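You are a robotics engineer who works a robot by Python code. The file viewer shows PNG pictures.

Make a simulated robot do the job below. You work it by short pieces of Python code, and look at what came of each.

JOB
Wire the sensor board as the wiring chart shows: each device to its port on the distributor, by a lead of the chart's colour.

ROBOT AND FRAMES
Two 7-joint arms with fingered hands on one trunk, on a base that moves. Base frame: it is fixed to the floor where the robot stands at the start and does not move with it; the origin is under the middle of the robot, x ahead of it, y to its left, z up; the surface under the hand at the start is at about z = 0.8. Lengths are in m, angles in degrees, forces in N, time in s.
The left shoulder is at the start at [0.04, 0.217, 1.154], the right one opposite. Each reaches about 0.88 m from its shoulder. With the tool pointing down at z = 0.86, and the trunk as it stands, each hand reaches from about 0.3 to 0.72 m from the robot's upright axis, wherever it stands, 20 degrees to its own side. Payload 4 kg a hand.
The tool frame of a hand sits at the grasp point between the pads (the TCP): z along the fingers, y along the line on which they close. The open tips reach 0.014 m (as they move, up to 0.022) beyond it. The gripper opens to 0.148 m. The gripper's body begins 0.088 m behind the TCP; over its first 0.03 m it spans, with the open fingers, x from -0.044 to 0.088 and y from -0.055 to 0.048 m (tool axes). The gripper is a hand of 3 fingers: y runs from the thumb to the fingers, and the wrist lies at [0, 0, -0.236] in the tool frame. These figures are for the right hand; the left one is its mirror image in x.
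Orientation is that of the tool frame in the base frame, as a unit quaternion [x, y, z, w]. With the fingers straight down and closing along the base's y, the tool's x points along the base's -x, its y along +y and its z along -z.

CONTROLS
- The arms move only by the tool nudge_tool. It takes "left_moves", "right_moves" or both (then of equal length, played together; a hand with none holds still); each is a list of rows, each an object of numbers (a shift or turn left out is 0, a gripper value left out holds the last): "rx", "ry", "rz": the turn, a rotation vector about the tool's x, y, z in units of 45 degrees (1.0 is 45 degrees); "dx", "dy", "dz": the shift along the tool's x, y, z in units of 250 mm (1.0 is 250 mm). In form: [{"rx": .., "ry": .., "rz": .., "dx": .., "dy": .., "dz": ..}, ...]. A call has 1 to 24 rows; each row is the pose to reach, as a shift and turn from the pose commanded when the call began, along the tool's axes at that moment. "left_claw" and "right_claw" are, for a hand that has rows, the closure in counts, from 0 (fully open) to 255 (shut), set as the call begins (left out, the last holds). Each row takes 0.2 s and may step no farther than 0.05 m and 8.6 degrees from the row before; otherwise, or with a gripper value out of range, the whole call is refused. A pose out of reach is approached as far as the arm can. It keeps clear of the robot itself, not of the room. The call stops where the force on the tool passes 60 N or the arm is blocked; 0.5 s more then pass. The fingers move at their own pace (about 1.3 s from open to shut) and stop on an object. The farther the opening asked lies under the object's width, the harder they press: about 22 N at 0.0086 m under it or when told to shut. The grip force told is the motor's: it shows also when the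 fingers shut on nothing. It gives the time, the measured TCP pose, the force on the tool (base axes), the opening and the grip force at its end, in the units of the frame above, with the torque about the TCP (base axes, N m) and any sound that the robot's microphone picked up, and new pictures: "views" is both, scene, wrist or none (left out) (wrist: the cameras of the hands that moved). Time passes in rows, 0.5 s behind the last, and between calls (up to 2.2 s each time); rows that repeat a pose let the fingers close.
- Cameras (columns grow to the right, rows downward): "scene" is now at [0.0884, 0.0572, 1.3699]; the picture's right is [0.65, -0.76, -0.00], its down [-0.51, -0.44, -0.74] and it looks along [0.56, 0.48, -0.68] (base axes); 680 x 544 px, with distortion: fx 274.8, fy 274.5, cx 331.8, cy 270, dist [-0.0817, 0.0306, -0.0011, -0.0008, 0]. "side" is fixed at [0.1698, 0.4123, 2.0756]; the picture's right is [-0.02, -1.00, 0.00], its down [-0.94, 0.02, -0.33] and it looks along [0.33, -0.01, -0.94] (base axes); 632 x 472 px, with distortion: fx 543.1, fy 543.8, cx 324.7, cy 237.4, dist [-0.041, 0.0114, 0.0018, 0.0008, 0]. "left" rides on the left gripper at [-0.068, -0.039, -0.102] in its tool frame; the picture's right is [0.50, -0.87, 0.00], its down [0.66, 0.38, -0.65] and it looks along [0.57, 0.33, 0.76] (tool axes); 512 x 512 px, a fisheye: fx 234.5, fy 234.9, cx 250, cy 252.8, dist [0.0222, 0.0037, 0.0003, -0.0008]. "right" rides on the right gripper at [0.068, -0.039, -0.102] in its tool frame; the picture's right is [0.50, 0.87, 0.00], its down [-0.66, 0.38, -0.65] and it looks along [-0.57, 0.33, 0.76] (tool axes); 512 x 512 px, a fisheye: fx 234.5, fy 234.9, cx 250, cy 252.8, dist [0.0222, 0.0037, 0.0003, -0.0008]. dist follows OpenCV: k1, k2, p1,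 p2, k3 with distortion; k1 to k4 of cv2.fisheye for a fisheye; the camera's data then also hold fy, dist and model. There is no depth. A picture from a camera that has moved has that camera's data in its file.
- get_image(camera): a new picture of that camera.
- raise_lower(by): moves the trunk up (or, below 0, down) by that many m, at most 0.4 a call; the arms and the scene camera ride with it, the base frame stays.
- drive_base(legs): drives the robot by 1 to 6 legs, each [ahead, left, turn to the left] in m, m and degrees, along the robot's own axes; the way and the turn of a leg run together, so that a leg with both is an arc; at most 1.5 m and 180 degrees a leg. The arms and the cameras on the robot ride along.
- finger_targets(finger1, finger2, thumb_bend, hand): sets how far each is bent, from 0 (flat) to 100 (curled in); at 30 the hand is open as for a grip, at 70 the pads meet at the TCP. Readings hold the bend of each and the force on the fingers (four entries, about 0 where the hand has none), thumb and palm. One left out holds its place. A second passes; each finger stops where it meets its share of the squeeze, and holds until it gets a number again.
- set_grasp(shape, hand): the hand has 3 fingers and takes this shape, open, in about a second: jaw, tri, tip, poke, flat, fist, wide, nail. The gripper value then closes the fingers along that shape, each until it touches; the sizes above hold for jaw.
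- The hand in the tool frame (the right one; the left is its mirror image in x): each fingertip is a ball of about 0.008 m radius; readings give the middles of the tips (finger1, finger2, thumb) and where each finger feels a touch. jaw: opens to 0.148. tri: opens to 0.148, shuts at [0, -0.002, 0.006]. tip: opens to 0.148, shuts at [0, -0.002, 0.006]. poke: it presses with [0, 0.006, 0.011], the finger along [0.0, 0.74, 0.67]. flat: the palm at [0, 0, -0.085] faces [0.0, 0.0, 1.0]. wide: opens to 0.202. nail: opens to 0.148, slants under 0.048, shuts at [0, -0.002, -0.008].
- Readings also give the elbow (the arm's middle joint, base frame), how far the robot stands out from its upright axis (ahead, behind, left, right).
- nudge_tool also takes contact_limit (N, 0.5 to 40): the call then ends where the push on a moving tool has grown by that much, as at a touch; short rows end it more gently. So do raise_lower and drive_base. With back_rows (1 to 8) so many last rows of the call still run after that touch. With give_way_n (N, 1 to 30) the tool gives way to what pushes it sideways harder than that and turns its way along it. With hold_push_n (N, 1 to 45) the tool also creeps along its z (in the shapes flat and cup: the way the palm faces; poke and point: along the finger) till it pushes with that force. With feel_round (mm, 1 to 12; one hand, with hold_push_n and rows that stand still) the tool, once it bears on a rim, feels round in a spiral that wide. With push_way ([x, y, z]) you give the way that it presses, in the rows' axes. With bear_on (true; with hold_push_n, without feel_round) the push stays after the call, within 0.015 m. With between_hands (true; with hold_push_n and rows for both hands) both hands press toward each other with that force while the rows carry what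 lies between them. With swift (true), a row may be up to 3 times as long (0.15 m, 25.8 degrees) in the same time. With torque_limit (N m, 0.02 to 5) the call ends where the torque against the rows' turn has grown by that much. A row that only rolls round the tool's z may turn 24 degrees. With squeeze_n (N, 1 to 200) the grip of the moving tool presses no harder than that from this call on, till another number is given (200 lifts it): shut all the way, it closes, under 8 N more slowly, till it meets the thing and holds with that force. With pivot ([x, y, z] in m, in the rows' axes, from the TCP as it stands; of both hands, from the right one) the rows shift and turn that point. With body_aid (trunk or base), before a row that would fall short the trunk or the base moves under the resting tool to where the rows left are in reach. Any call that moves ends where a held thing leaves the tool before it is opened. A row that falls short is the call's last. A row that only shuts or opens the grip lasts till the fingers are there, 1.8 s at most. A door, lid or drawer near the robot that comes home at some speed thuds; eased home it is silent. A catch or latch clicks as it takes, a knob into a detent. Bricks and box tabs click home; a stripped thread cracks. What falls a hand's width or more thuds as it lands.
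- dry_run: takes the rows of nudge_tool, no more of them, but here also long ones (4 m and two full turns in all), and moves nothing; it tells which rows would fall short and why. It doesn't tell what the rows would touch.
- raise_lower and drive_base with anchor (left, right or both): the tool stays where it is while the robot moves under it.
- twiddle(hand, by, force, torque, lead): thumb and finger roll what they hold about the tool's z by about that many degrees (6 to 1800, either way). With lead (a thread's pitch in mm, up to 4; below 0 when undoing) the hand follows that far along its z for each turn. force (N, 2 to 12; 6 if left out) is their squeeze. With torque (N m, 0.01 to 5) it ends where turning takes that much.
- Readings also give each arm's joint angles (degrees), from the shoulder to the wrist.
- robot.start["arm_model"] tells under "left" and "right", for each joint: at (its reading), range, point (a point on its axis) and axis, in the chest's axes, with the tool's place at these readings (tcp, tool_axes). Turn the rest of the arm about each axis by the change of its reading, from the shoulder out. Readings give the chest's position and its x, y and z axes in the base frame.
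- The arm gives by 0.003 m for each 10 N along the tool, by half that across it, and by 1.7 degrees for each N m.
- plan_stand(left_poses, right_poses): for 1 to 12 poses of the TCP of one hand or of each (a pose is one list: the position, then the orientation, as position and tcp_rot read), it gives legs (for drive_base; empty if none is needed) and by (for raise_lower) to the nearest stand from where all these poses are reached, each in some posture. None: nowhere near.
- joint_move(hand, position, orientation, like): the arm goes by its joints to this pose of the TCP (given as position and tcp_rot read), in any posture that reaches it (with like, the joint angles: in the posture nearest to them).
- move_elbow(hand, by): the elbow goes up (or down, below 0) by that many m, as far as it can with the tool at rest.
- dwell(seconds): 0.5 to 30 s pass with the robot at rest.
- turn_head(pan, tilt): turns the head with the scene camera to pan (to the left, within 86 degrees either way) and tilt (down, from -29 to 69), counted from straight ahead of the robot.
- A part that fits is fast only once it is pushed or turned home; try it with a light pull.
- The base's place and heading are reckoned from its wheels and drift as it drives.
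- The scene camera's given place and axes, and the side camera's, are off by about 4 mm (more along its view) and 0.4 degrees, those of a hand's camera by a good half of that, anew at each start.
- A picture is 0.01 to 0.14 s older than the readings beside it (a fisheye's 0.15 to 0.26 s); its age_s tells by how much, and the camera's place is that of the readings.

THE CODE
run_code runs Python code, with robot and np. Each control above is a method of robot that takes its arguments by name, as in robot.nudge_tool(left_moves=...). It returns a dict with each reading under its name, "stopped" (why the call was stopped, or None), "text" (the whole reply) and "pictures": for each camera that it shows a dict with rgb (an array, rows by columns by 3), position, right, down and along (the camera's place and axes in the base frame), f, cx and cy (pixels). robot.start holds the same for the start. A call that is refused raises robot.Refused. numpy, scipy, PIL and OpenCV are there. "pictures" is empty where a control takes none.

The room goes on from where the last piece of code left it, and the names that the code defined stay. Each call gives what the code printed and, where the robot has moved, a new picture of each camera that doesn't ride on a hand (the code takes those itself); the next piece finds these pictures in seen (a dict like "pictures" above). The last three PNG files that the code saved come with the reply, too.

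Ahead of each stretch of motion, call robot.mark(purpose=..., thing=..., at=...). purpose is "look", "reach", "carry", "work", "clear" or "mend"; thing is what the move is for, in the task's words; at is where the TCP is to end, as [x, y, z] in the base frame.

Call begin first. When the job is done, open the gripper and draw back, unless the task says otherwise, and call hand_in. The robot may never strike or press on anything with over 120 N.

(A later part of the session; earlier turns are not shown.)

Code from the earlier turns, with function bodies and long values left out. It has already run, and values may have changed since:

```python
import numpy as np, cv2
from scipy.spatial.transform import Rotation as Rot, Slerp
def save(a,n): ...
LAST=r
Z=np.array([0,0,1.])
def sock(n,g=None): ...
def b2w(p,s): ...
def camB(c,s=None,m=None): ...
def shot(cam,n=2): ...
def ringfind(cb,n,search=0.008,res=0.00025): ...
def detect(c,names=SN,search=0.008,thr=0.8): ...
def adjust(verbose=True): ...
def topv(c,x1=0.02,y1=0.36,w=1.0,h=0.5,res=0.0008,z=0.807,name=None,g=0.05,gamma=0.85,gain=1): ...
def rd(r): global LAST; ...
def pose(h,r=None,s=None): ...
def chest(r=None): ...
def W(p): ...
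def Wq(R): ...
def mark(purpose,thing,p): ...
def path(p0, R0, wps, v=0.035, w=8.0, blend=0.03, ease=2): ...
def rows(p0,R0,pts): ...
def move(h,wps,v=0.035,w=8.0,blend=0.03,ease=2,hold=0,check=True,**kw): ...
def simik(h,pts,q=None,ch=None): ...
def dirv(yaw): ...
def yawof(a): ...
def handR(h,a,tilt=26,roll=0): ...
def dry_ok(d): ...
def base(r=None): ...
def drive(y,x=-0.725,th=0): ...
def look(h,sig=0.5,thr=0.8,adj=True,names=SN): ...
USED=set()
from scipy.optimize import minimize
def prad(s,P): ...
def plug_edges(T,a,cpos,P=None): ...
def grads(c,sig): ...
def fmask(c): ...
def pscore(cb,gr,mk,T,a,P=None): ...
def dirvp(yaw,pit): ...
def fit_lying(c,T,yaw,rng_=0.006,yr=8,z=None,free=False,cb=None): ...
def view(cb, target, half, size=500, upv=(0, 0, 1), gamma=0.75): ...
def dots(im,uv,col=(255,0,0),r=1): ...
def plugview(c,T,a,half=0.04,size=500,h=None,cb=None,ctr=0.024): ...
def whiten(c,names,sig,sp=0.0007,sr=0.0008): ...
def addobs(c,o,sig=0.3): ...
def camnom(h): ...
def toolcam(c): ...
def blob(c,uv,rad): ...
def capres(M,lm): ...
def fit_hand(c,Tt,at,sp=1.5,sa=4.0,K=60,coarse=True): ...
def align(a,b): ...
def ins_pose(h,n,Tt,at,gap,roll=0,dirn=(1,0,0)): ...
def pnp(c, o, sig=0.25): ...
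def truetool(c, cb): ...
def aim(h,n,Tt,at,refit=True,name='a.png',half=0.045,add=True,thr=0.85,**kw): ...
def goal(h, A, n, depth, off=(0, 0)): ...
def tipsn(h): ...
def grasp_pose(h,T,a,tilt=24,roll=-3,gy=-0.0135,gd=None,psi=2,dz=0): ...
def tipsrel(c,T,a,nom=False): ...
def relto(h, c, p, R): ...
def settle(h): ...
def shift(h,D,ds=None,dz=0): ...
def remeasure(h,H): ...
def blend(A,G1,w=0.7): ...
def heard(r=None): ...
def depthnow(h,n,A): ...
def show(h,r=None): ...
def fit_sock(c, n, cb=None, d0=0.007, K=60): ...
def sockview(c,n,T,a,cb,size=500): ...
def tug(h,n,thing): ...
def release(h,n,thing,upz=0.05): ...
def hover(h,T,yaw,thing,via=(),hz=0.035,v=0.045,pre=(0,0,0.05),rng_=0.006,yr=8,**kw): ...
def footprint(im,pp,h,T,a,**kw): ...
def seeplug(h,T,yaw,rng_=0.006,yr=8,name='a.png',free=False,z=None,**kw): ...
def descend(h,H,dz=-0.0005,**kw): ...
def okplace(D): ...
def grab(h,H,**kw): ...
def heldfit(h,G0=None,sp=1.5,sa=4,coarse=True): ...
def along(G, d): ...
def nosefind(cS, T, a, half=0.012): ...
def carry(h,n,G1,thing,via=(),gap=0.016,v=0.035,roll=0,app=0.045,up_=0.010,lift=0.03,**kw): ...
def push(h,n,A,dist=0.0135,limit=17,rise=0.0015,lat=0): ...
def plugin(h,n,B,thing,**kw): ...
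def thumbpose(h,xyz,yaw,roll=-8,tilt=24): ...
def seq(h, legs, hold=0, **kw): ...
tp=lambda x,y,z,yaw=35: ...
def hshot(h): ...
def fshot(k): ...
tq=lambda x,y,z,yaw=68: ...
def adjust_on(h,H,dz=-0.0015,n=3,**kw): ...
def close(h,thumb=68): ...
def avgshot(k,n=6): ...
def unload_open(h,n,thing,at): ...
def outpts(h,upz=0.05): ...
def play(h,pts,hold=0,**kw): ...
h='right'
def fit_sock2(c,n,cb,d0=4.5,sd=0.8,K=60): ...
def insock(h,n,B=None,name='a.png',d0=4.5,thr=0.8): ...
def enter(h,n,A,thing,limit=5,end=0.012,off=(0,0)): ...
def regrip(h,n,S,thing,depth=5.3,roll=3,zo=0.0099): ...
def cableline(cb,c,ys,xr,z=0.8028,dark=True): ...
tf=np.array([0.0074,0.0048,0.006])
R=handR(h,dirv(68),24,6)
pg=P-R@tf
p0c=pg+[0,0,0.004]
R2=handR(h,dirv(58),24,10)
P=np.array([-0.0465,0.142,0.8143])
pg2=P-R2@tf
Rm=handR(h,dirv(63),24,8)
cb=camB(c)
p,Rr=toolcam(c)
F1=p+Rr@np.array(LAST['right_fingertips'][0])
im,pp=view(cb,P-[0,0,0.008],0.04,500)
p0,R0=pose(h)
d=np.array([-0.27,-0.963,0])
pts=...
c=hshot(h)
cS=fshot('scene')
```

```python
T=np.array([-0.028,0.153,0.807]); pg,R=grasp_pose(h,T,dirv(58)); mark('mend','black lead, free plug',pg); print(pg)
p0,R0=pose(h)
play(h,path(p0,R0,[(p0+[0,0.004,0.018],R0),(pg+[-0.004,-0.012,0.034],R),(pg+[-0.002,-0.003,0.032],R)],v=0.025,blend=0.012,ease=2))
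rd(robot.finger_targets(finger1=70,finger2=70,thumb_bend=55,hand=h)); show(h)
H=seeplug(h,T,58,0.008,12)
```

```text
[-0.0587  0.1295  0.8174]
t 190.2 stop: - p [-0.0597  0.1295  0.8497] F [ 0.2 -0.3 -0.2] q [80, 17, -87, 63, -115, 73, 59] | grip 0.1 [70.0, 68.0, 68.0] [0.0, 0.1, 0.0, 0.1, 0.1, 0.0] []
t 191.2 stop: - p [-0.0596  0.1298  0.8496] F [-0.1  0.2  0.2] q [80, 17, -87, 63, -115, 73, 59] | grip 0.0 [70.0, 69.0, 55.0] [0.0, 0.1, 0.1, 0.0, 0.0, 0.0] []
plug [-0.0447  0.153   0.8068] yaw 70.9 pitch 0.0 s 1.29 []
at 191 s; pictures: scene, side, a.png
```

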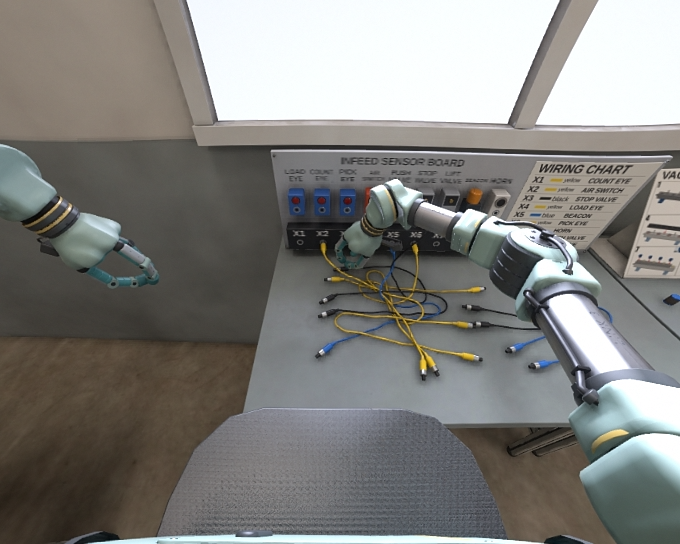

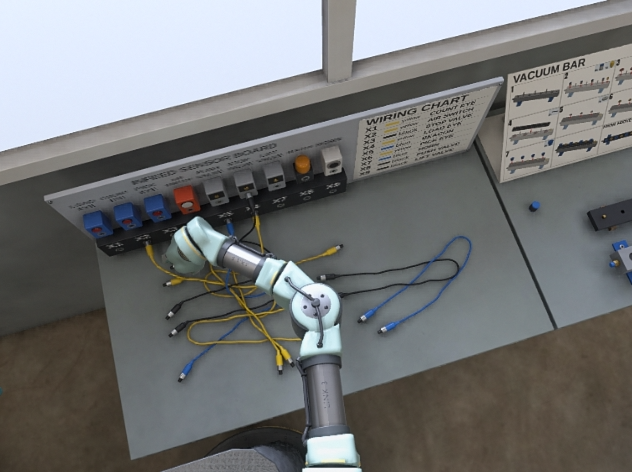

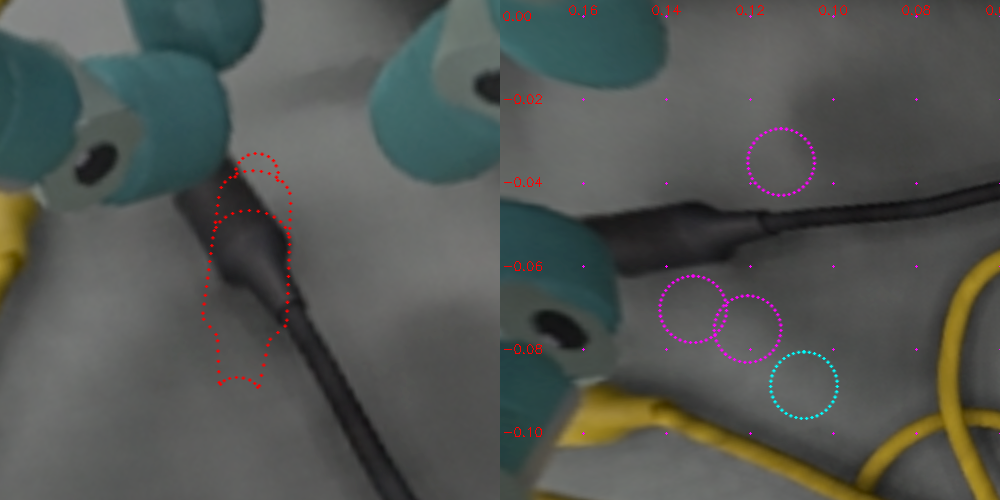

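```python
kw=dict(psi=18,gy=-0.018,gd=0.0335)
H=seeplug(h,np.array([-0.056,0.170,0.807]),97,0.004,8,**kw)
pg,R=grasp_pose(h,H['T'],H['a'],**kw); print(pg,yawof(R@np.array([-1,0,0.])))
a=H['a']; l=np.cross(Z,a); X=pg+tipsn(h)@R.T-H['T']; print(np.round(np.c_[-X@a,X@l,X[:,2]]*1000,1))
topv(fshot('scene'),0.05,0.34,0.5,0.36,0.0005,name='b.png',g=0.02)
```

```text
plug [-0.0584  0.1684  0.8068] yaw 98.6 pitch 0.0 s 2.15 []
[-0.0715  0.1358  0.8174] 80.55662509019183
[[ 33.2  23.4   2. ]
 [ 19.9  19.3   8.2]
 [ 39.1 -17.1   5.1]]
at 191 s; pictures: a.png, b.png
```

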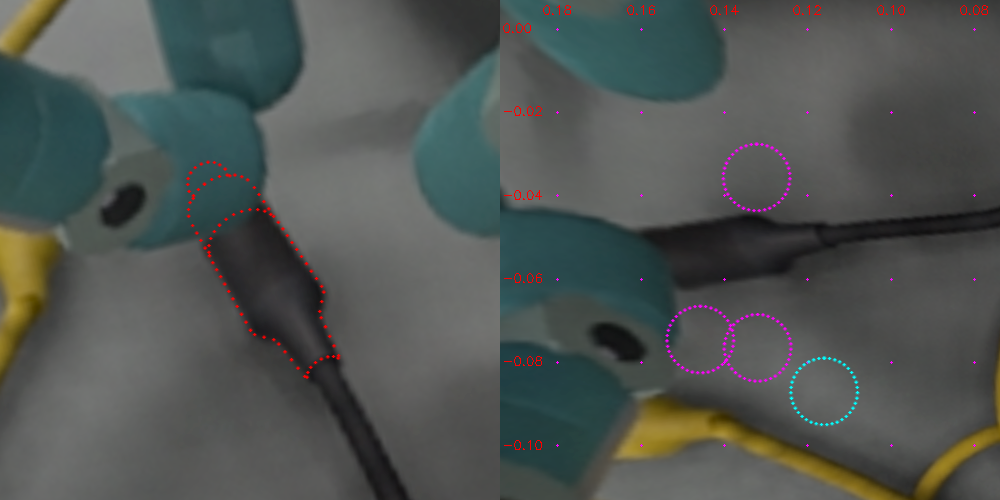

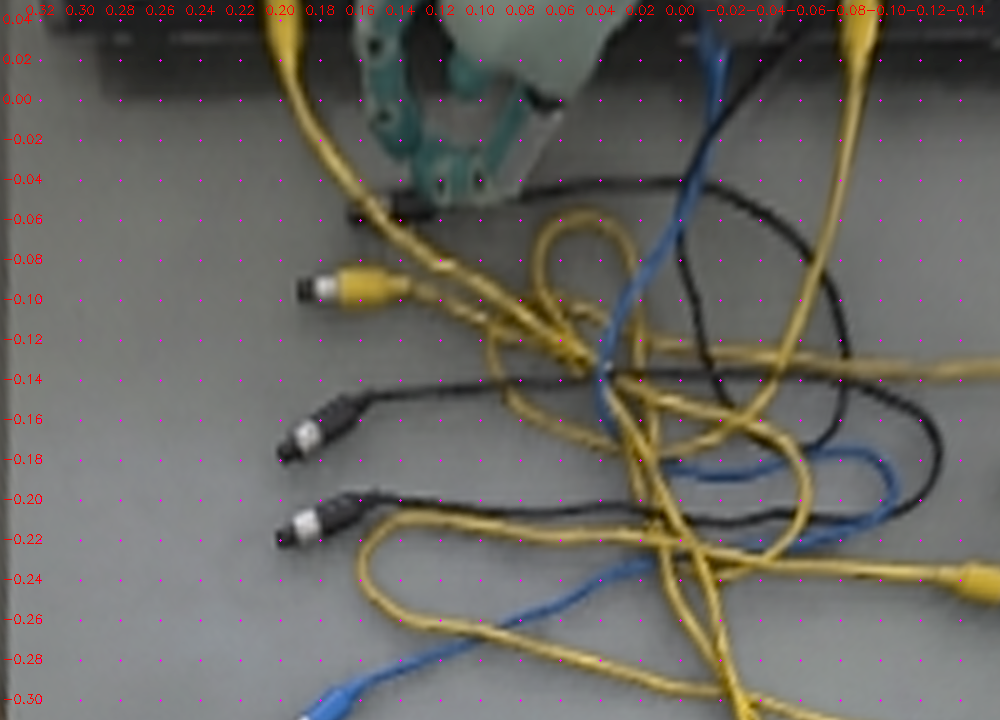

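```python
D=descend(h,H,dz=-0.0012,**kw); save(D['im'],'a.png')
t=tipsrel(D['c'],D['T'],D['a'],True)
if 30.5<t[0][0]<36 and t[2][1]<-14 and t[1][1]>14 and t[0][2]<3.3 and LAST['right_finger forces'][4]<1 and abs(yawof(D['a'])-yawof(H['a']))<5:
    G1=close(h); save(np.hstack([D['im'],G1['im']]),'a.png')
```

```text
t 193.4 stop: - p [-0.0714  0.1349  0.8159] F [ 0.6 -0.7  3.7] q [78, 12, -87, 49, -103, 77, 20] | grip 2.4 [71.0, 69.0, 55.0] [4.2, 0.1, 0.1, 0.1, 0.0, 0.1] []
plug [-0.0592  0.172   0.8074] yaw 98.1 s 2.12, axial vs hover 3.7 tips s,l,u [[35.7, 21.7, 0.7], [22.4, 17.7, 6.9], [41.6, -18.8, 3.8]]
t 195.9 stop: - p [-0.07    0.135   0.8181] F [ 2.  -0.4  6. ] q [78, 13, -87, 49, -103, 77, 20] | grip 21.6 [68.0, 68.0, 68.0] [15.1, 9.1, 0.0, 0.0, 20.0, 0.0] []
held [-30.9  -1.3  24.3] [-0.919  0.029  0.394] s 1.76 nose [-0.0618  0.1711  0.8085] yaw 81.8 pitch 0.7 tips [[42.3, 12.4, 1.3], [27.4, 11.0, 7.2], [34.9, -12.7, 2.8]] [[0.0075, 0.0049, 0.0084], [-0.0078, 0.004, 0.0135], [0.0002, -0.0096, 0.0078]]
width 0.0106 mean touch z 0.0099 tcp z 0.8182
at 196 s; pictures: scene, side, a.png
```

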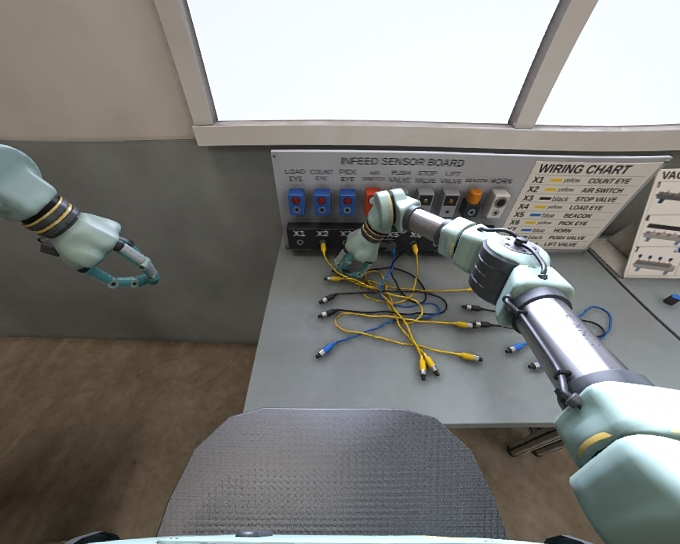

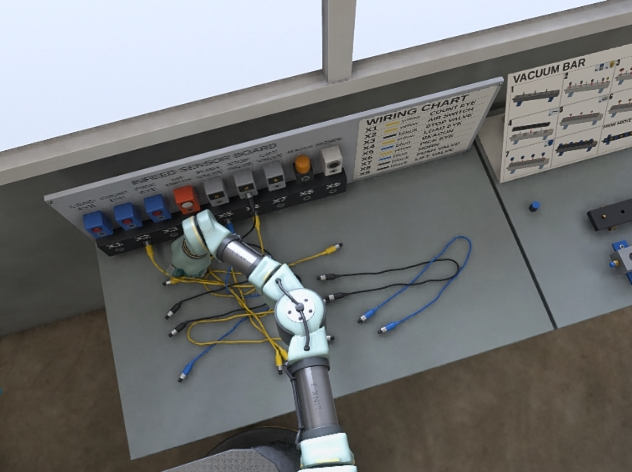

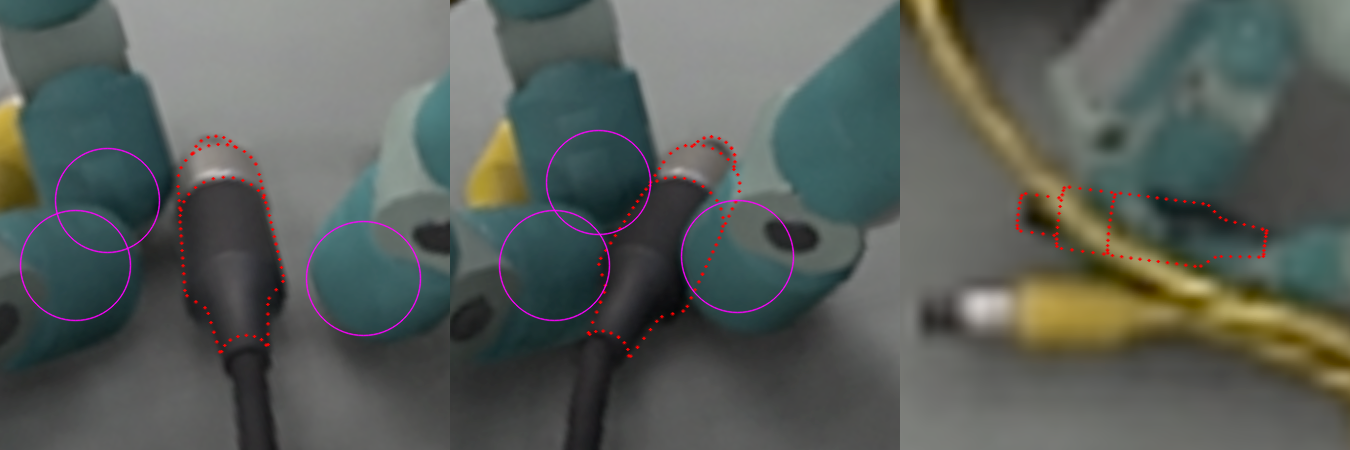

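```python
def zax(Tt,at): return Tt[2]-Tt[0]*at[2]/at[0]
def touchz(h,r=None):
    t=(r or LAST).get(h+'_touch'); return np.mean([a[2] for a in t]) if t and all(t) else None
def fit_hand2(c,Tt,at,za,sz=0.35,sp=1.5,sa=3.0,K=45):
    h=c['name']; cb=camB(c); p,R=toolcam(c); mk=fmask(c)
    e1=np.array([0,1.,0])-at*at[1]; e1/=np.linalg.norm(e1); e2=np.cross(at,e1); C0=Tt-0.033*at
    def Ta(x):
        a=at+np.radians(2*x[3])*e1+np.radians(2*x[4])*e2; a/=np.linalg.norm(a)
        return C0+(x[0]*at+x[1]*e1+x[2]*e2)*0.001+0.033*a,a
    def ob(x,g):
        T,a=Ta(x); return -K*pscore(cb,g,mk,p+R@T,R@a)+0.5*((x[:2]/sp)**2).sum()+0.5*((2*x[3:]/sa)**2).sum()+0.5*((zax(T,a)-za)*1000/sz)**2*4
    g=grads(c,0.9); g2=grads(c,1.5); r_=np.random.default_rng(1); X=r_.normal(size=(200,5))*np.array([sp,sp,0.3,sa/2,sa/2])
    for x in X: T,a=Ta(x); T2,_=Ta(x+[0,0,1,0,0]); x[2]+=(za-zax(T,a))/(zax(T2,a)-zax(T,a))
    res=[minimize(ob,x0,args=(g,),method='Nelder-Mead',options=dict(initial_simplex=np.vstack([x0,x0+0.6*np.eye(5)]),xatol=0.03,fatol=3e-3,maxfev=500)) for x0 in [np.zeros(5)]+list(X[np.argsort([ob(x,g2) for x in X])[:3]])]
    res.sort(key=lambda o:o.fun); T,a=Ta(res[0].x); return T,a,pscore(cb,g,mk,p+R@T,R@a)
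def aim2(h,n,G1,half=0.035,thr=0.8,name='a.png'):
    c=hshot(h); o={k:f for k,f in detect(c,search=0.005,thr=thr).items() if k not in USED}; addobs(c,{k:f for k,f in o.items() if f['sc']>0.87},0.25)
    cb,d,rms=pnp(c,o); tz=touchz(h); tzm=0.5*(tz+G1['tz']) if abs(tz-G1['tz'])<0.0009 else tz; za=0.0116+1.1*(tzm-0.0095)
    T0,a0,s0=fit_hand(c,G1['Tt'],G1['at'],sp=1.0,sa=2.5,K=40,coarse=False)
    Tt,at,s=fit_hand2(c,G1['Tt'],G1['at'],za); p,R=truetool(c,cb); T=p+R@Tt; a=R@at
    print('socks',list(o),'rms %.2f'%rms,'| touch z %.4f (at grip %.4f) za %.1f | free fit'%(tz,G1['tz'],za*1000),np.round(T0*1000,1),np.round(a0,3),'za %.1f s %.2f'%(zax(T0,a0)*1000,s0),'| held fit',np.round(Tt*1000,1),np.round(at,3),'za %.1f s %.2f'%(zax(Tt,at)*1000,s))
    print('  tip-socket mm',np.round((T-sock(n))*1000,1),'yaw %.1f pitch %.1f'%(yawof(a),np.degrees(np.arcsin(a[2]))),'| true tcp',p,'true-read',np.round((p-pose(h)[0])*1000,1))
    im,pp=view(cb,T-0.018*a,half,560,gamma=0.6); im0=im.copy(); X,_,w=plug_edges(T,a,cb['position']); dots(im,pp(X[w>0]))
    an=np.linspace(0,6.28,30); dots(im,pp(sock(n)+0.01*np.c_[0*an,np.cos(an),np.sin(an)]),(0,255,0)); dots(im,pp(sock(n)[None]),(0,255,0),2)
    save(np.hstack([im0,im]),name)
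    return dict(c=c,cb=cb,Tt=Tt,at=at,p=p,R=R,T=T,a=a,o=o)
def carry(h,n,G1,thing,via=(),gap=0.016,v=0.035,roll=0,app=0.045,up_=0.010,lift=0.03,purpose='carry',**kw):
    p,R=pose(h); pi_,Ri=ins_pose(h,n,G1['Tt'],G1['at'],gap,roll); mark(purpose,thing,pi_)
    wps=([(p+[0,0,lift],R)] if lift else [])+[(np.array(a,float),handR(h,dirv(y),24)) for a,y in via]+[(pi_+[-app,0,up_],Ri),(pi_,Ri)]
    move(h,wps,v=v,ease=3,hold=1,**kw); show(h)
    if LAST['stopped']: return None
    print('touch',LAST.get(h+'_touch'))
    return aim2(h,n,G1)
A=carry(h,'X3',G1,'black lead to X3',via=[((-0.071,0.122,0.833),75),((-0.078,0.112,0.866),45)],roll=3,lift=0,app=0.028,up_=0.006,v=0.03,blend=0.015)
```

```text
t 199.4 stop: - p [-0.0557  0.1357  0.8674] F [-0.   0.7 -0.2] q [84, 8, -92, 66, -144, 91, 127] | grip 19.3 [70.0, 69.0, 66.0] [10.0, 9.9, 0.0, 0.0, 18.1, 0.0] []
touch [[0.0065, 0.0011, 0.0072], [-0.0069, 0.0008, 0.0132], [-0.0008, -0.0129, 0.0077]]
socks ['D4'] rms 0.01 | touch z 0.0094 (at grip 0.0099) za 11.7 | free fit [-31.   -3.5  24.7] [-0.92   0.006  0.391] za 11.5 s 1.35 | held fit [-31.   -6.2  21.7] [-0.952 -0.018  0.306] za 11.8 s 1.89
  tip-socket mm [-19.2  -3.5  -2.2] yaw -2.3 pitch 5.1 | true tcp [-0.0561  0.1359  0.8665] true-read [-0.4  0.2 -0.9]
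at 199 s; pictures: scene, side, a.png
```

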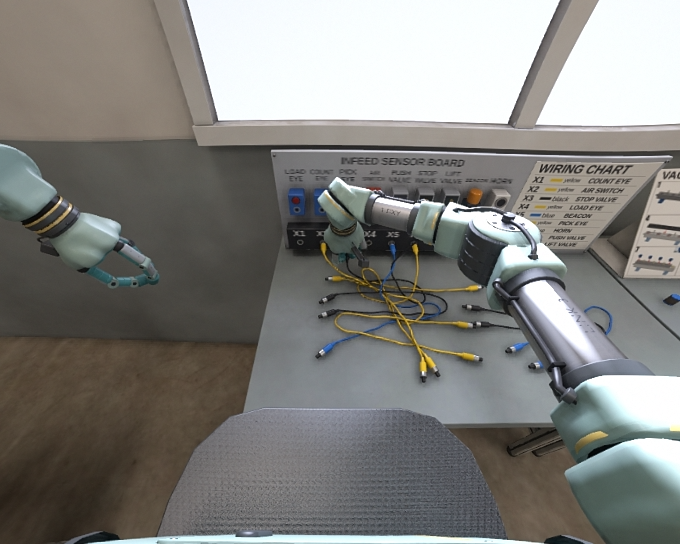

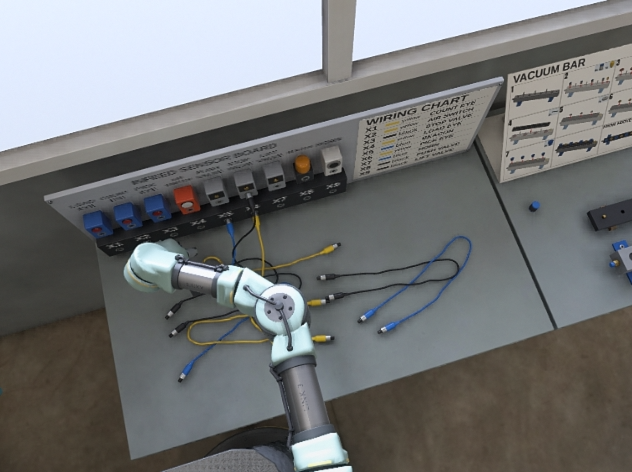

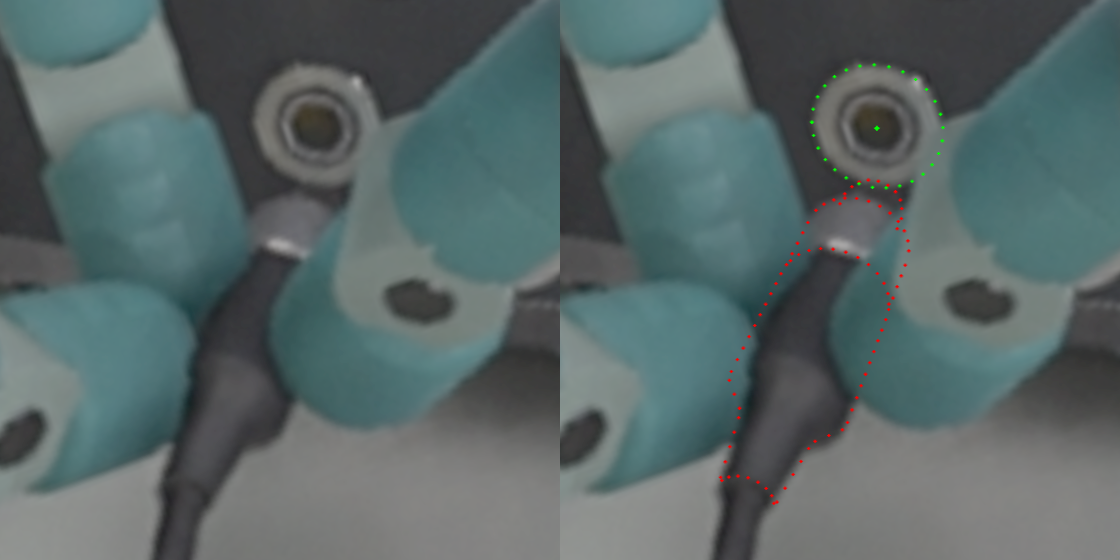

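```python
cL=avgshot('left',6); cL['r']=LAST; cbL=camB(cL); print(cbL['position'])
oL={k:f for k,f in detect(cL,search=0.008,thr=0.7).items() if k not in USED}; print({k:np.round(f['d']*1000,1).tolist() for k,f in oL.items()})
cS=avgshot('scene',6); ims=[]
for cc,cb_ in ((cL,cbL),(cS,camB(cS))):
    im,pp=view(cb_,A['T']-0.025*A['a'],0.06,500,gamma=0.55); X,_,w=plug_edges(A['T'],A['a'],cb_['position']); dots(im,pp(X[w>0])); ims.append(im)
save(np.hstack(ims+[cv2.resize(cL['rgb'],(500,500))]),'a.png')
```

```text
[-0.2832  0.6238  1.0757]
{'X3': [0.0, 0.0, 0.9]}
at 199 s; pictures: a.png
```

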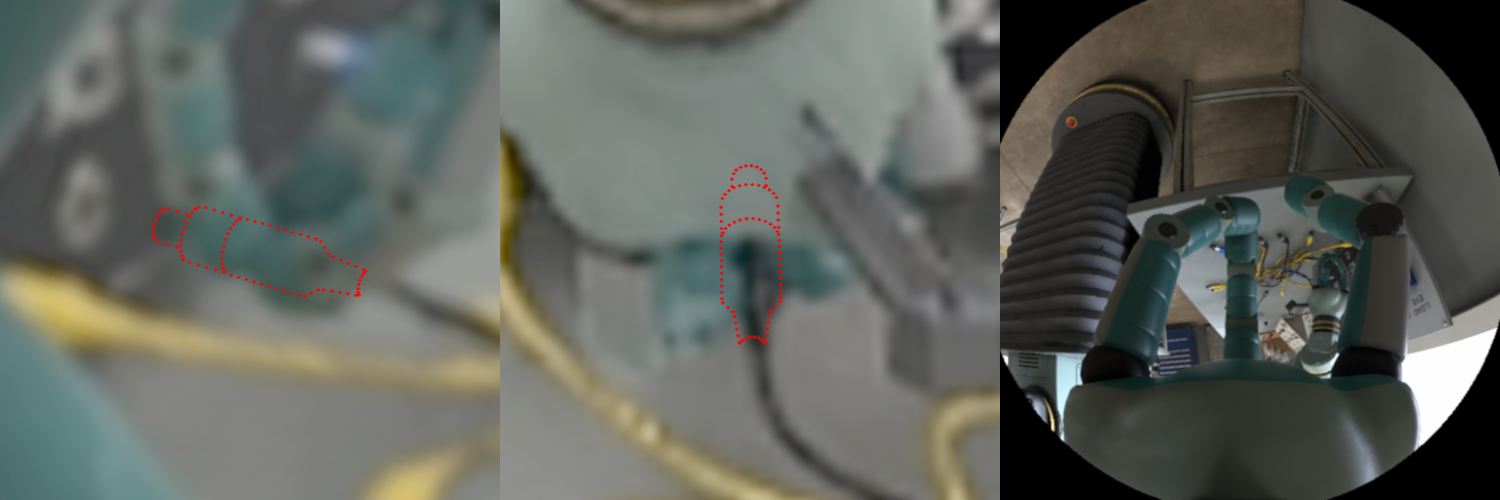

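```python
B=A; S=enter(h,'X3',B,'black lead in X3'); print('tz',touchz(h))
```

```text
t 202.6 stop: stopped in row 13 (right hand): the force on the tool changed by as much as p [-0.0298  0.1381  0.8728] F [-1.8  1.1 -1.4] q [85, 2, -91, 48, -136, 90, 111] | grip 19.8 [70.0, 69.0, 66.0] [10.0, 11.5, 0.0, 0.0, 17.3, 0.0] []
['X4', 'D4'] true tcp [-0.0309  0.1375  0.8722] read [-0.0298  0.1381  0.8728]
 by the hold: tip-socket [ 5.4 -0.4  0.3] yaw -0.0 pitch 0.2
in socket: depth,yaw,pitch,dy,dz [([8.9, -2.4, 10.6, 0.2, 0.0], np.float64(-100.4)), ([8.7, -1.5, 7.8, 0.1, -0.1], np.float64(-100.3)), ([9.0, -1.6, 8.7, 0.3, -0.1], np.float64(-100.1))]
 with depth prior [([4.8, 0.4, 0.4, -0.5, 0.5], -95.6), ([4.8, 0.4, 0.5, -0.5, 0.5], -95.6)]
 in hand [-30.5  -6.3  21.4] [-0.954 -0.012  0.301] [[0.0062, 0.0018, 0.0069], [-0.0074, 0.0014, 0.0129], [0.0016, -0.013, 0.0079]]
tz 0.009233333333333333
at 203 s; pictures: scene, side, a.png
```

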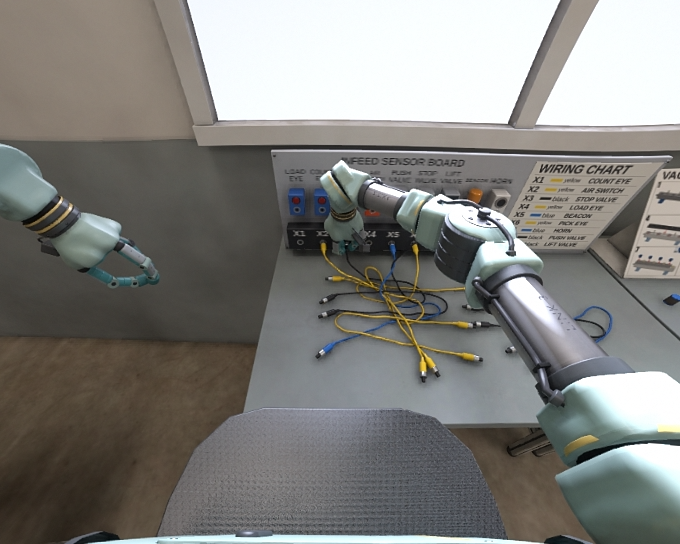

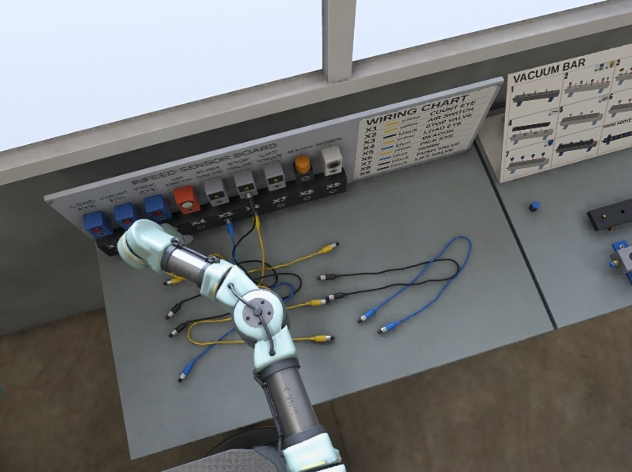

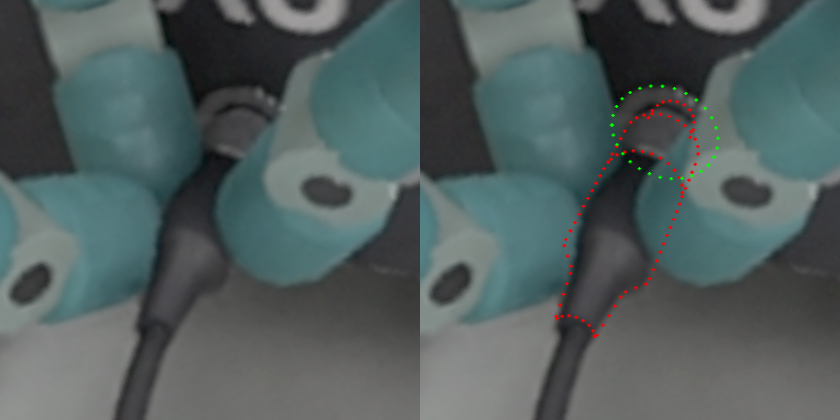

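```python
def push(h,n,dy=0,dz=0,dist=0.0135,limit=17,d0=9.5):
    p0,R0=pose(h); pts=[(p0+np.array([d,dy*min(1,d/0.003),dz*min(1,d/0.003)]),R0) for d in np.arange(0.0015,dist+1e-4,0.0015)]
    rd(robot.nudge_tool(**{h+'_moves':rows(p0,R0,pts)},contact_limit=limit)); show(h); sn=bool(heard())
    S=insock(h,n,d0=d0 if sn else 4.5); S['snap']=sn; return S
S=push(h,'X3',dy=0.0003,dz=-0.0009); print(S['snap'],touchz(h))
```

```text
t 205.0 stop: stopped in row 9 (right hand): the force on the tool changed by as much as  p [-0.0266  0.136   0.8727] F [-12.6  -3.3   2.5] q [85, 1, -90, 45, -135, 89, 110] | grip 21.4 [67.0, 71.0, 69.0] [9.7, 19.0, 0.1, 0.0, 15.2, 0.0] []
['X4', 'D4'] true tcp [-0.0259  0.1359  0.873 ] read [-0.0266  0.136   0.8727]
in socket: depth,yaw,pitch,dy,dz [([8.7, 0.6, 5.7, -0.2, -0.3], np.float64(-91.9)), ([9.9, 0.4, 8.1, 0.1, -0.0], np.float64(-90.8)), ([10.3, 0.4, 9.1, 0.3, -0.0], np.float64(-90.5))]
 with depth prior [([4.7, 3.1, -0.5, 0.0, 0.4], -85.3), ([4.7, 3.1, -0.5, 0.0, 0.4], -85.3)]
 in hand [-25.4  -3.5  20.7] [-0.948  0.042  0.317] [[0.0081, 0.0036, 0.0096], [-0.0366, 0.0205, -0.0256], [0.001, -0.0106, 0.0113]]
False -0.001566666666666667
at 205 s; pictures: scene, side, a.png
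```

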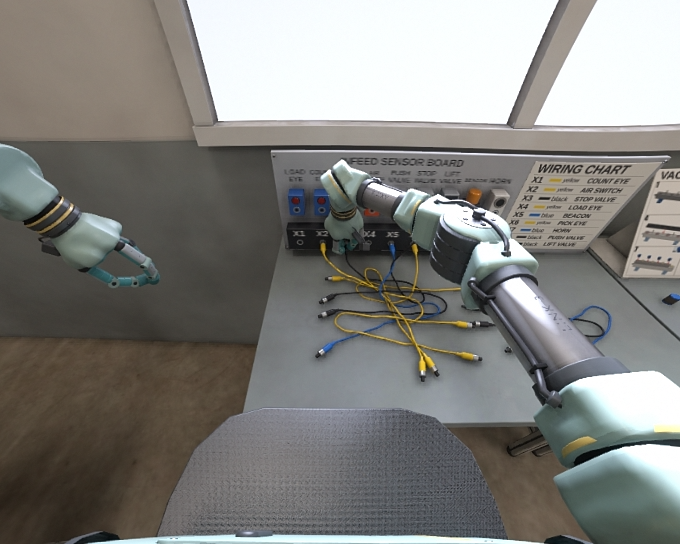

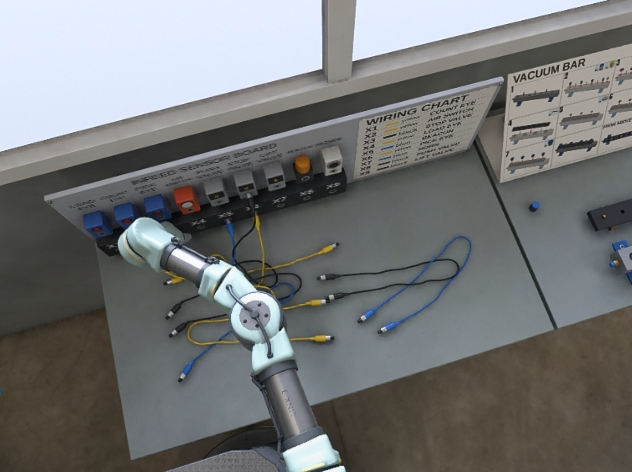

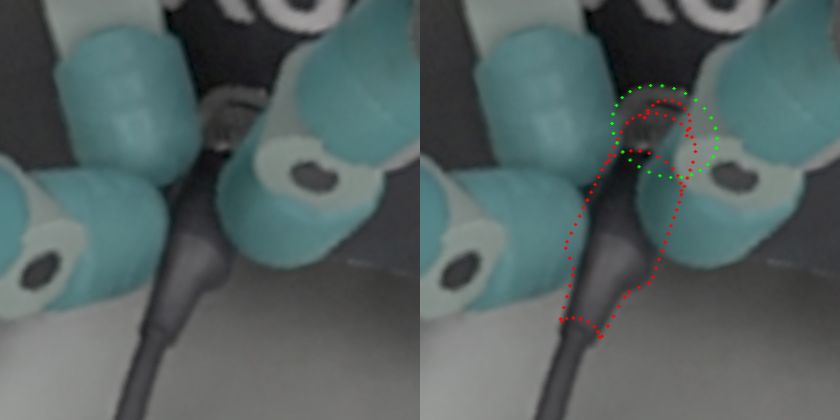

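```python
print(LAST['right_fingertips'],LAST['right_touch'],LAST['right_torque'])
print(A['c']['r']['right_fingertips'],A['c']['r']['right_touch'])
p,R=S['p'],S['R']; print('tilt',np.degrees(np.arcsin(R[0,2])),[ (p+R@np.array(t)).round(4).tolist() for t in LAST['right_fingertips']+LAST['right_touch']])
c=S['c']; save(np.hstack([view(S['cb'],sock('X3')+[-0.02,0,0],0.028,700,gamma=0.5)[0],view(A['cb'],A['T']-0.028*A['a'],0.028,700,gamma=0.5)[0]]),'a.png')
```

```text
[[0.0085, 0.0082, 0.0067], [-0.004, 0.0074, 0.0036], [0.0, -0.0137, 0.0079]] [[0.0081, 0.0036, 0.0096], [-0.0366, 0.0205, -0.0256], [0.001, -0.0106, 0.0113]] [0.1, -0.3, 0.12]
[[0.0067, 0.006, 0.0066], [-0.0081, 0.0053, 0.0063], [-0.0005, -0.0176, 0.0067]] [[0.0065, 0.0011, 0.0072], [-0.0069, 0.0008, 0.0132], [-0.0008, -0.0129, 0.0077]]
tilt 18.176991795438276 [[-0.032, 0.1435, 0.8636], [-0.0211, 0.1432, 0.8705], [-0.0233, 0.1218, 0.8662], [-0.0307, 0.1388, 0.8612], [0.0006, 0.1586, 0.9076], [-0.0232, 0.1247, 0.8625]]
at 205 s; pictures: a.png
```

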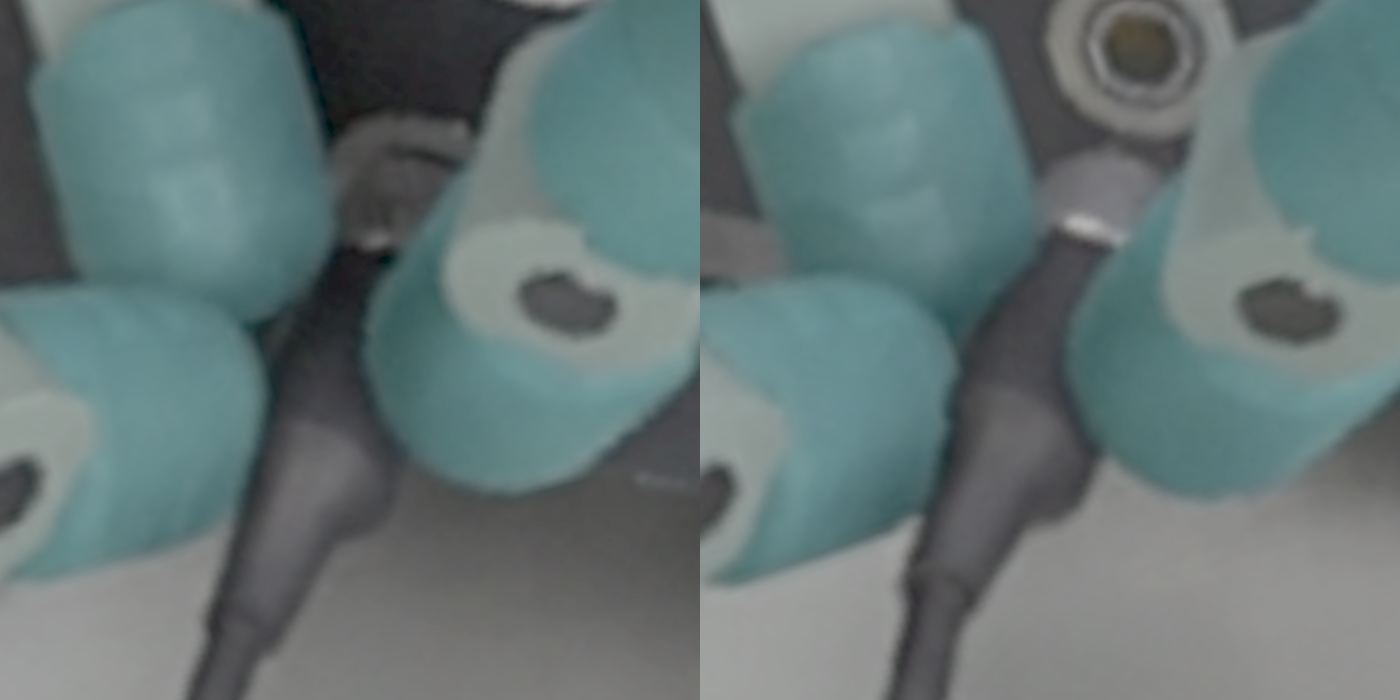

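```python
mark('mend','black lead in X3',np.array([-0.021,0.135,0.866]))
rd(robot.finger_targets(thumb_bend=60,hand=h)); show(h); print(LAST['right_fingertips'],LAST.get('right_touch'))
S=insock(h,'X3',d0=5.5)
p,R=S['p'],S['R']; print('tilt',np.degrees(np.arcsin(R[0,2])),[ (p+R@np.array(t)).round(4).tolist() for t in LAST['right_fingertips']])
```

```text
t 206.3 stop: - p [-0.0259  0.1381  0.8726] F [-10.6   0.7   1. ] q [85, 1, -90, 46, -135, 89, 110] | grip 6.0 [69.0, 71.0, 59.0] [0.0, 12.2, 0.0, 0.0, 0.0, 0.0] []
[[0.0084, 0.0046, 0.0069], [-0.005, 0.0044, 0.0045], [-0.0006, -0.0299, 0.0071]] [None, [-0.038, 0.018, -0.0253], None]
['X4', 'D4'] true tcp [-0.027   0.1389  0.8726] read [-0.0259  0.1381  0.8726]
in socket: depth,yaw,pitch,dy,dz [([9.0, 2.3, 7.8, 0.1, -0.2], np.float64(-105.7)), ([9.4, 2.6, 9.1, 0.4, -0.1], np.float64(-105.4)), ([9.7, 2.2, 9.8, 0.2, 0.0], np.float64(-105.4))]
 with depth prior [([5.7, 3.9, 1.0, -0.1, 0.3], -101.2), ([5.7, 3.9, 1.0, -0.0, 0.3], -101.1)]
 in hand [-27.4  -6.8  21.1] [-0.955  0.047  0.293] [None, [-0.038, 0.018, -0.0253], None]
tilt 18.235294574587346 [[-0.033, 0.1429, 0.8632], [-0.021, 0.1433, 0.8697], [-0.0237, 0.1088, 0.8676]]
at 206 s; pictures: scene, side, a.png
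```

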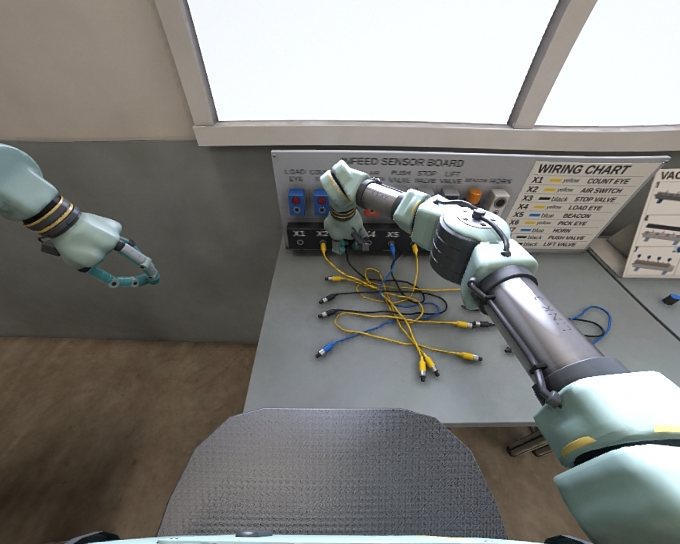

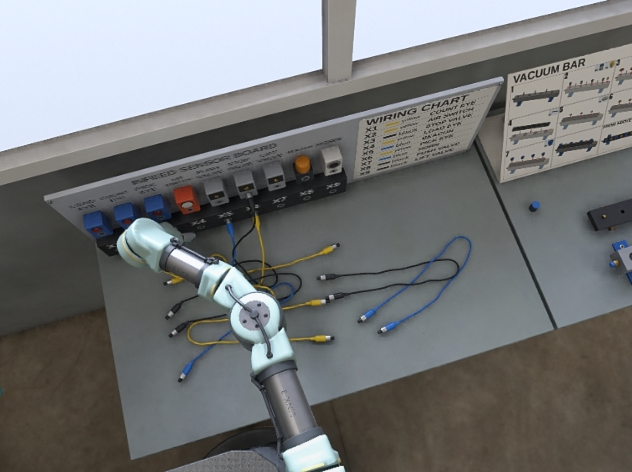

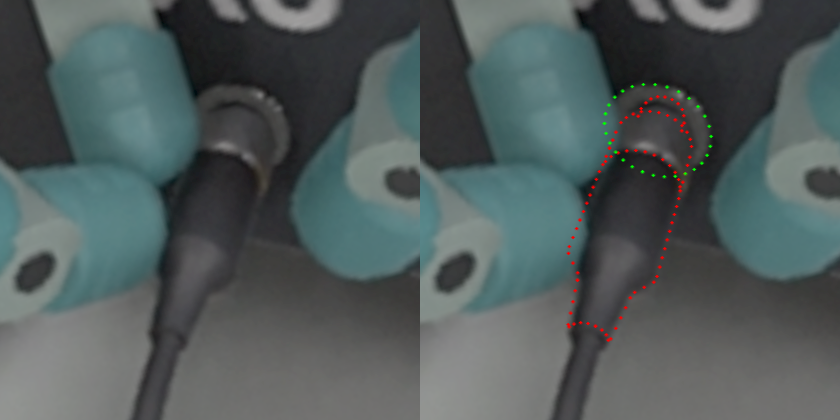

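```python
p0,R0=pose(h); Rn=handR(h,[1,0,0],30,0); rv=Rot.from_matrix(R0.T@Rn).as_rotvec(); d=np.array([-0.0045,-0.0006,-0.0068])
pts=[(p0+d*[fx,f,f]+[0,by,0],R0@Rot.from_rotvec(fr*rv).as_matrix()) for fx,f,by,fr in [(0.55,0.1,0.002,0.3),(0.8,0.5,0.0028,0.7),(1,0.9,0.002,1),(1,1,0,1)]]
play(h,pts,hold=1); S=insock(h,'X3',d0=5.8); p,R=S['p'],S['R']; print('tilt',np.degrees(np.arcsin(R[0,2])),[ (p+R@np.array(t)).round(4).tolist() for t in LAST['right_fingertips']])
```

```text
t 208.0 stop: - p [-0.0274  0.1373  0.8667] F [-0.9  4.   0.2] q [82, 9, -91, 66, -147, 83, 130] | grip 2.3 [68.0, 70.0, 59.0] [2.7, 2.5, 0.1, 0.0, 0.1, 0.0] []
['X4', 'D4'] true tcp [-0.027   0.1377  0.8666] read [-0.0274  0.1373  0.8667]
in socket: depth,yaw,pitch,dy,dz [([5.7, 4.6, 2.2, 0.2, 0.0], np.float64(-93.7)), ([6.0, 4.6, 2.3, 0.3, -0.1], np.float64(-93.7)), ([5.0, 4.9, 2.1, 0.3, 0.3], np.float64(-93.6))]
 with depth prior [([5.8, 4.6, 2.3, 0.2, -0.0], -93.7), ([5.8, 4.6, 2.3, 0.2, -0.0], -93.7)]
 in hand [-25.9  -5.3  20.8] [-0.887  0.077  0.455] [[0.0088, -0.0015, 0.0058], [-0.0063, -0.0021, 0.0074], None]
tilt 29.43939595937427 [[-0.034, 0.1412, 0.8549], [-0.0172, 0.1414, 0.8645], [-0.0229, 0.1078, 0.8608]]
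at 208 s; pictures: scene, side, a.png
```

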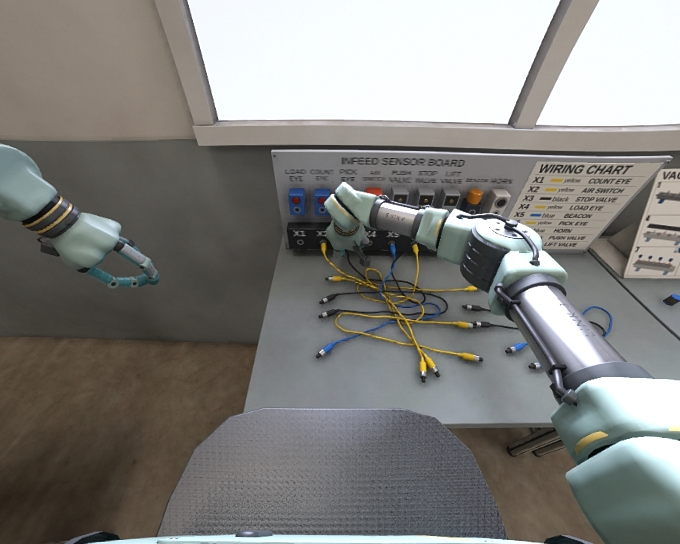

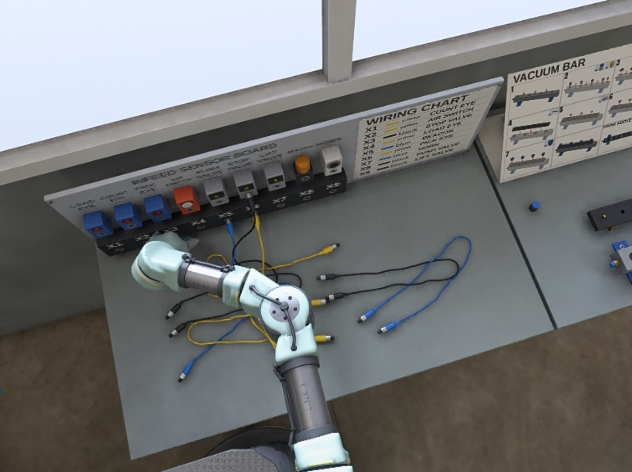

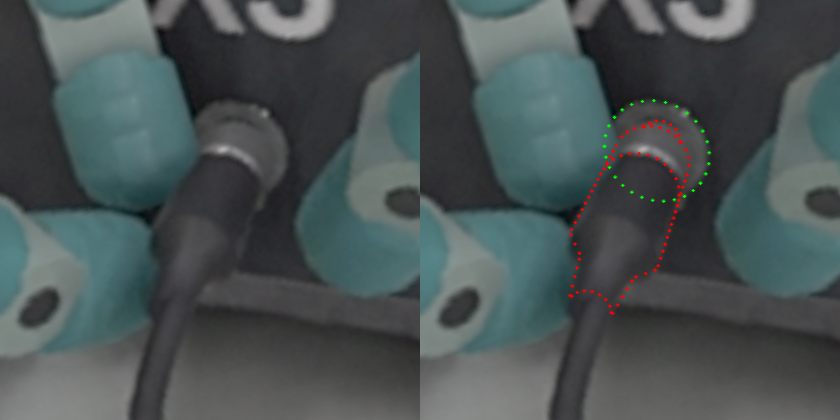

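```python
rd(robot.finger_targets(thumb_bend=68,hand=h)); show(h)
S=insock(h,'X3',d0=5.8); p,R=S['p'],S['R']; print('tilt',np.degrees(np.arcsin(R[0,2])),[ (p+R@np.array(t)).round(4).tolist() for t in LAST['right_fingertips']],touchz(h))
```

```text
t 209.4 stop: - p [-0.0268  0.1383  0.8669] F [-2.7  1.6  1.3] q [82, 9, -91, 66, -147, 83, 130] | grip 14.1 [70.0, 69.0, 66.0] [7.6, 9.3, 0.1, 0.0, 11.6, 0.1] []
['X4', 'D4'] true tcp [-0.0281  0.136   0.8667] read [-0.0268  0.1383  0.8669]
in socket: depth,yaw,pitch,dy,dz [([4.9, 4.8, 0.9, -0.4, -0.4], np.float64(-91.0)), ([5.0, 4.8, 1.0, -0.4, -0.4], np.float64(-91.0)), ([4.4, 4.9, 0.7, -0.5, -0.2], np.float64(-90.9))]
 with depth prior [([5.7, 4.4, 1.2, -0.4, -0.6], -90.7), ([5.9, 3.5, 4.4, -0.5, 0.2], -90.4)]
 in hand [-26.5  -4.1  21.9] [-0.88   0.078  0.469] [[0.0063, 0.0007, 0.006], [-0.0062, 0.0008, 0.0122], [0.0005, -0.0147, 0.0085]]
tilt 29.324383327805112 [[-0.0306, 0.1414, 0.8592], [-0.0186, 0.1408, 0.8642], [-0.0238, 0.1171, 0.86]] 0.0089
at 209 s; pictures: scene, side, a.png
```

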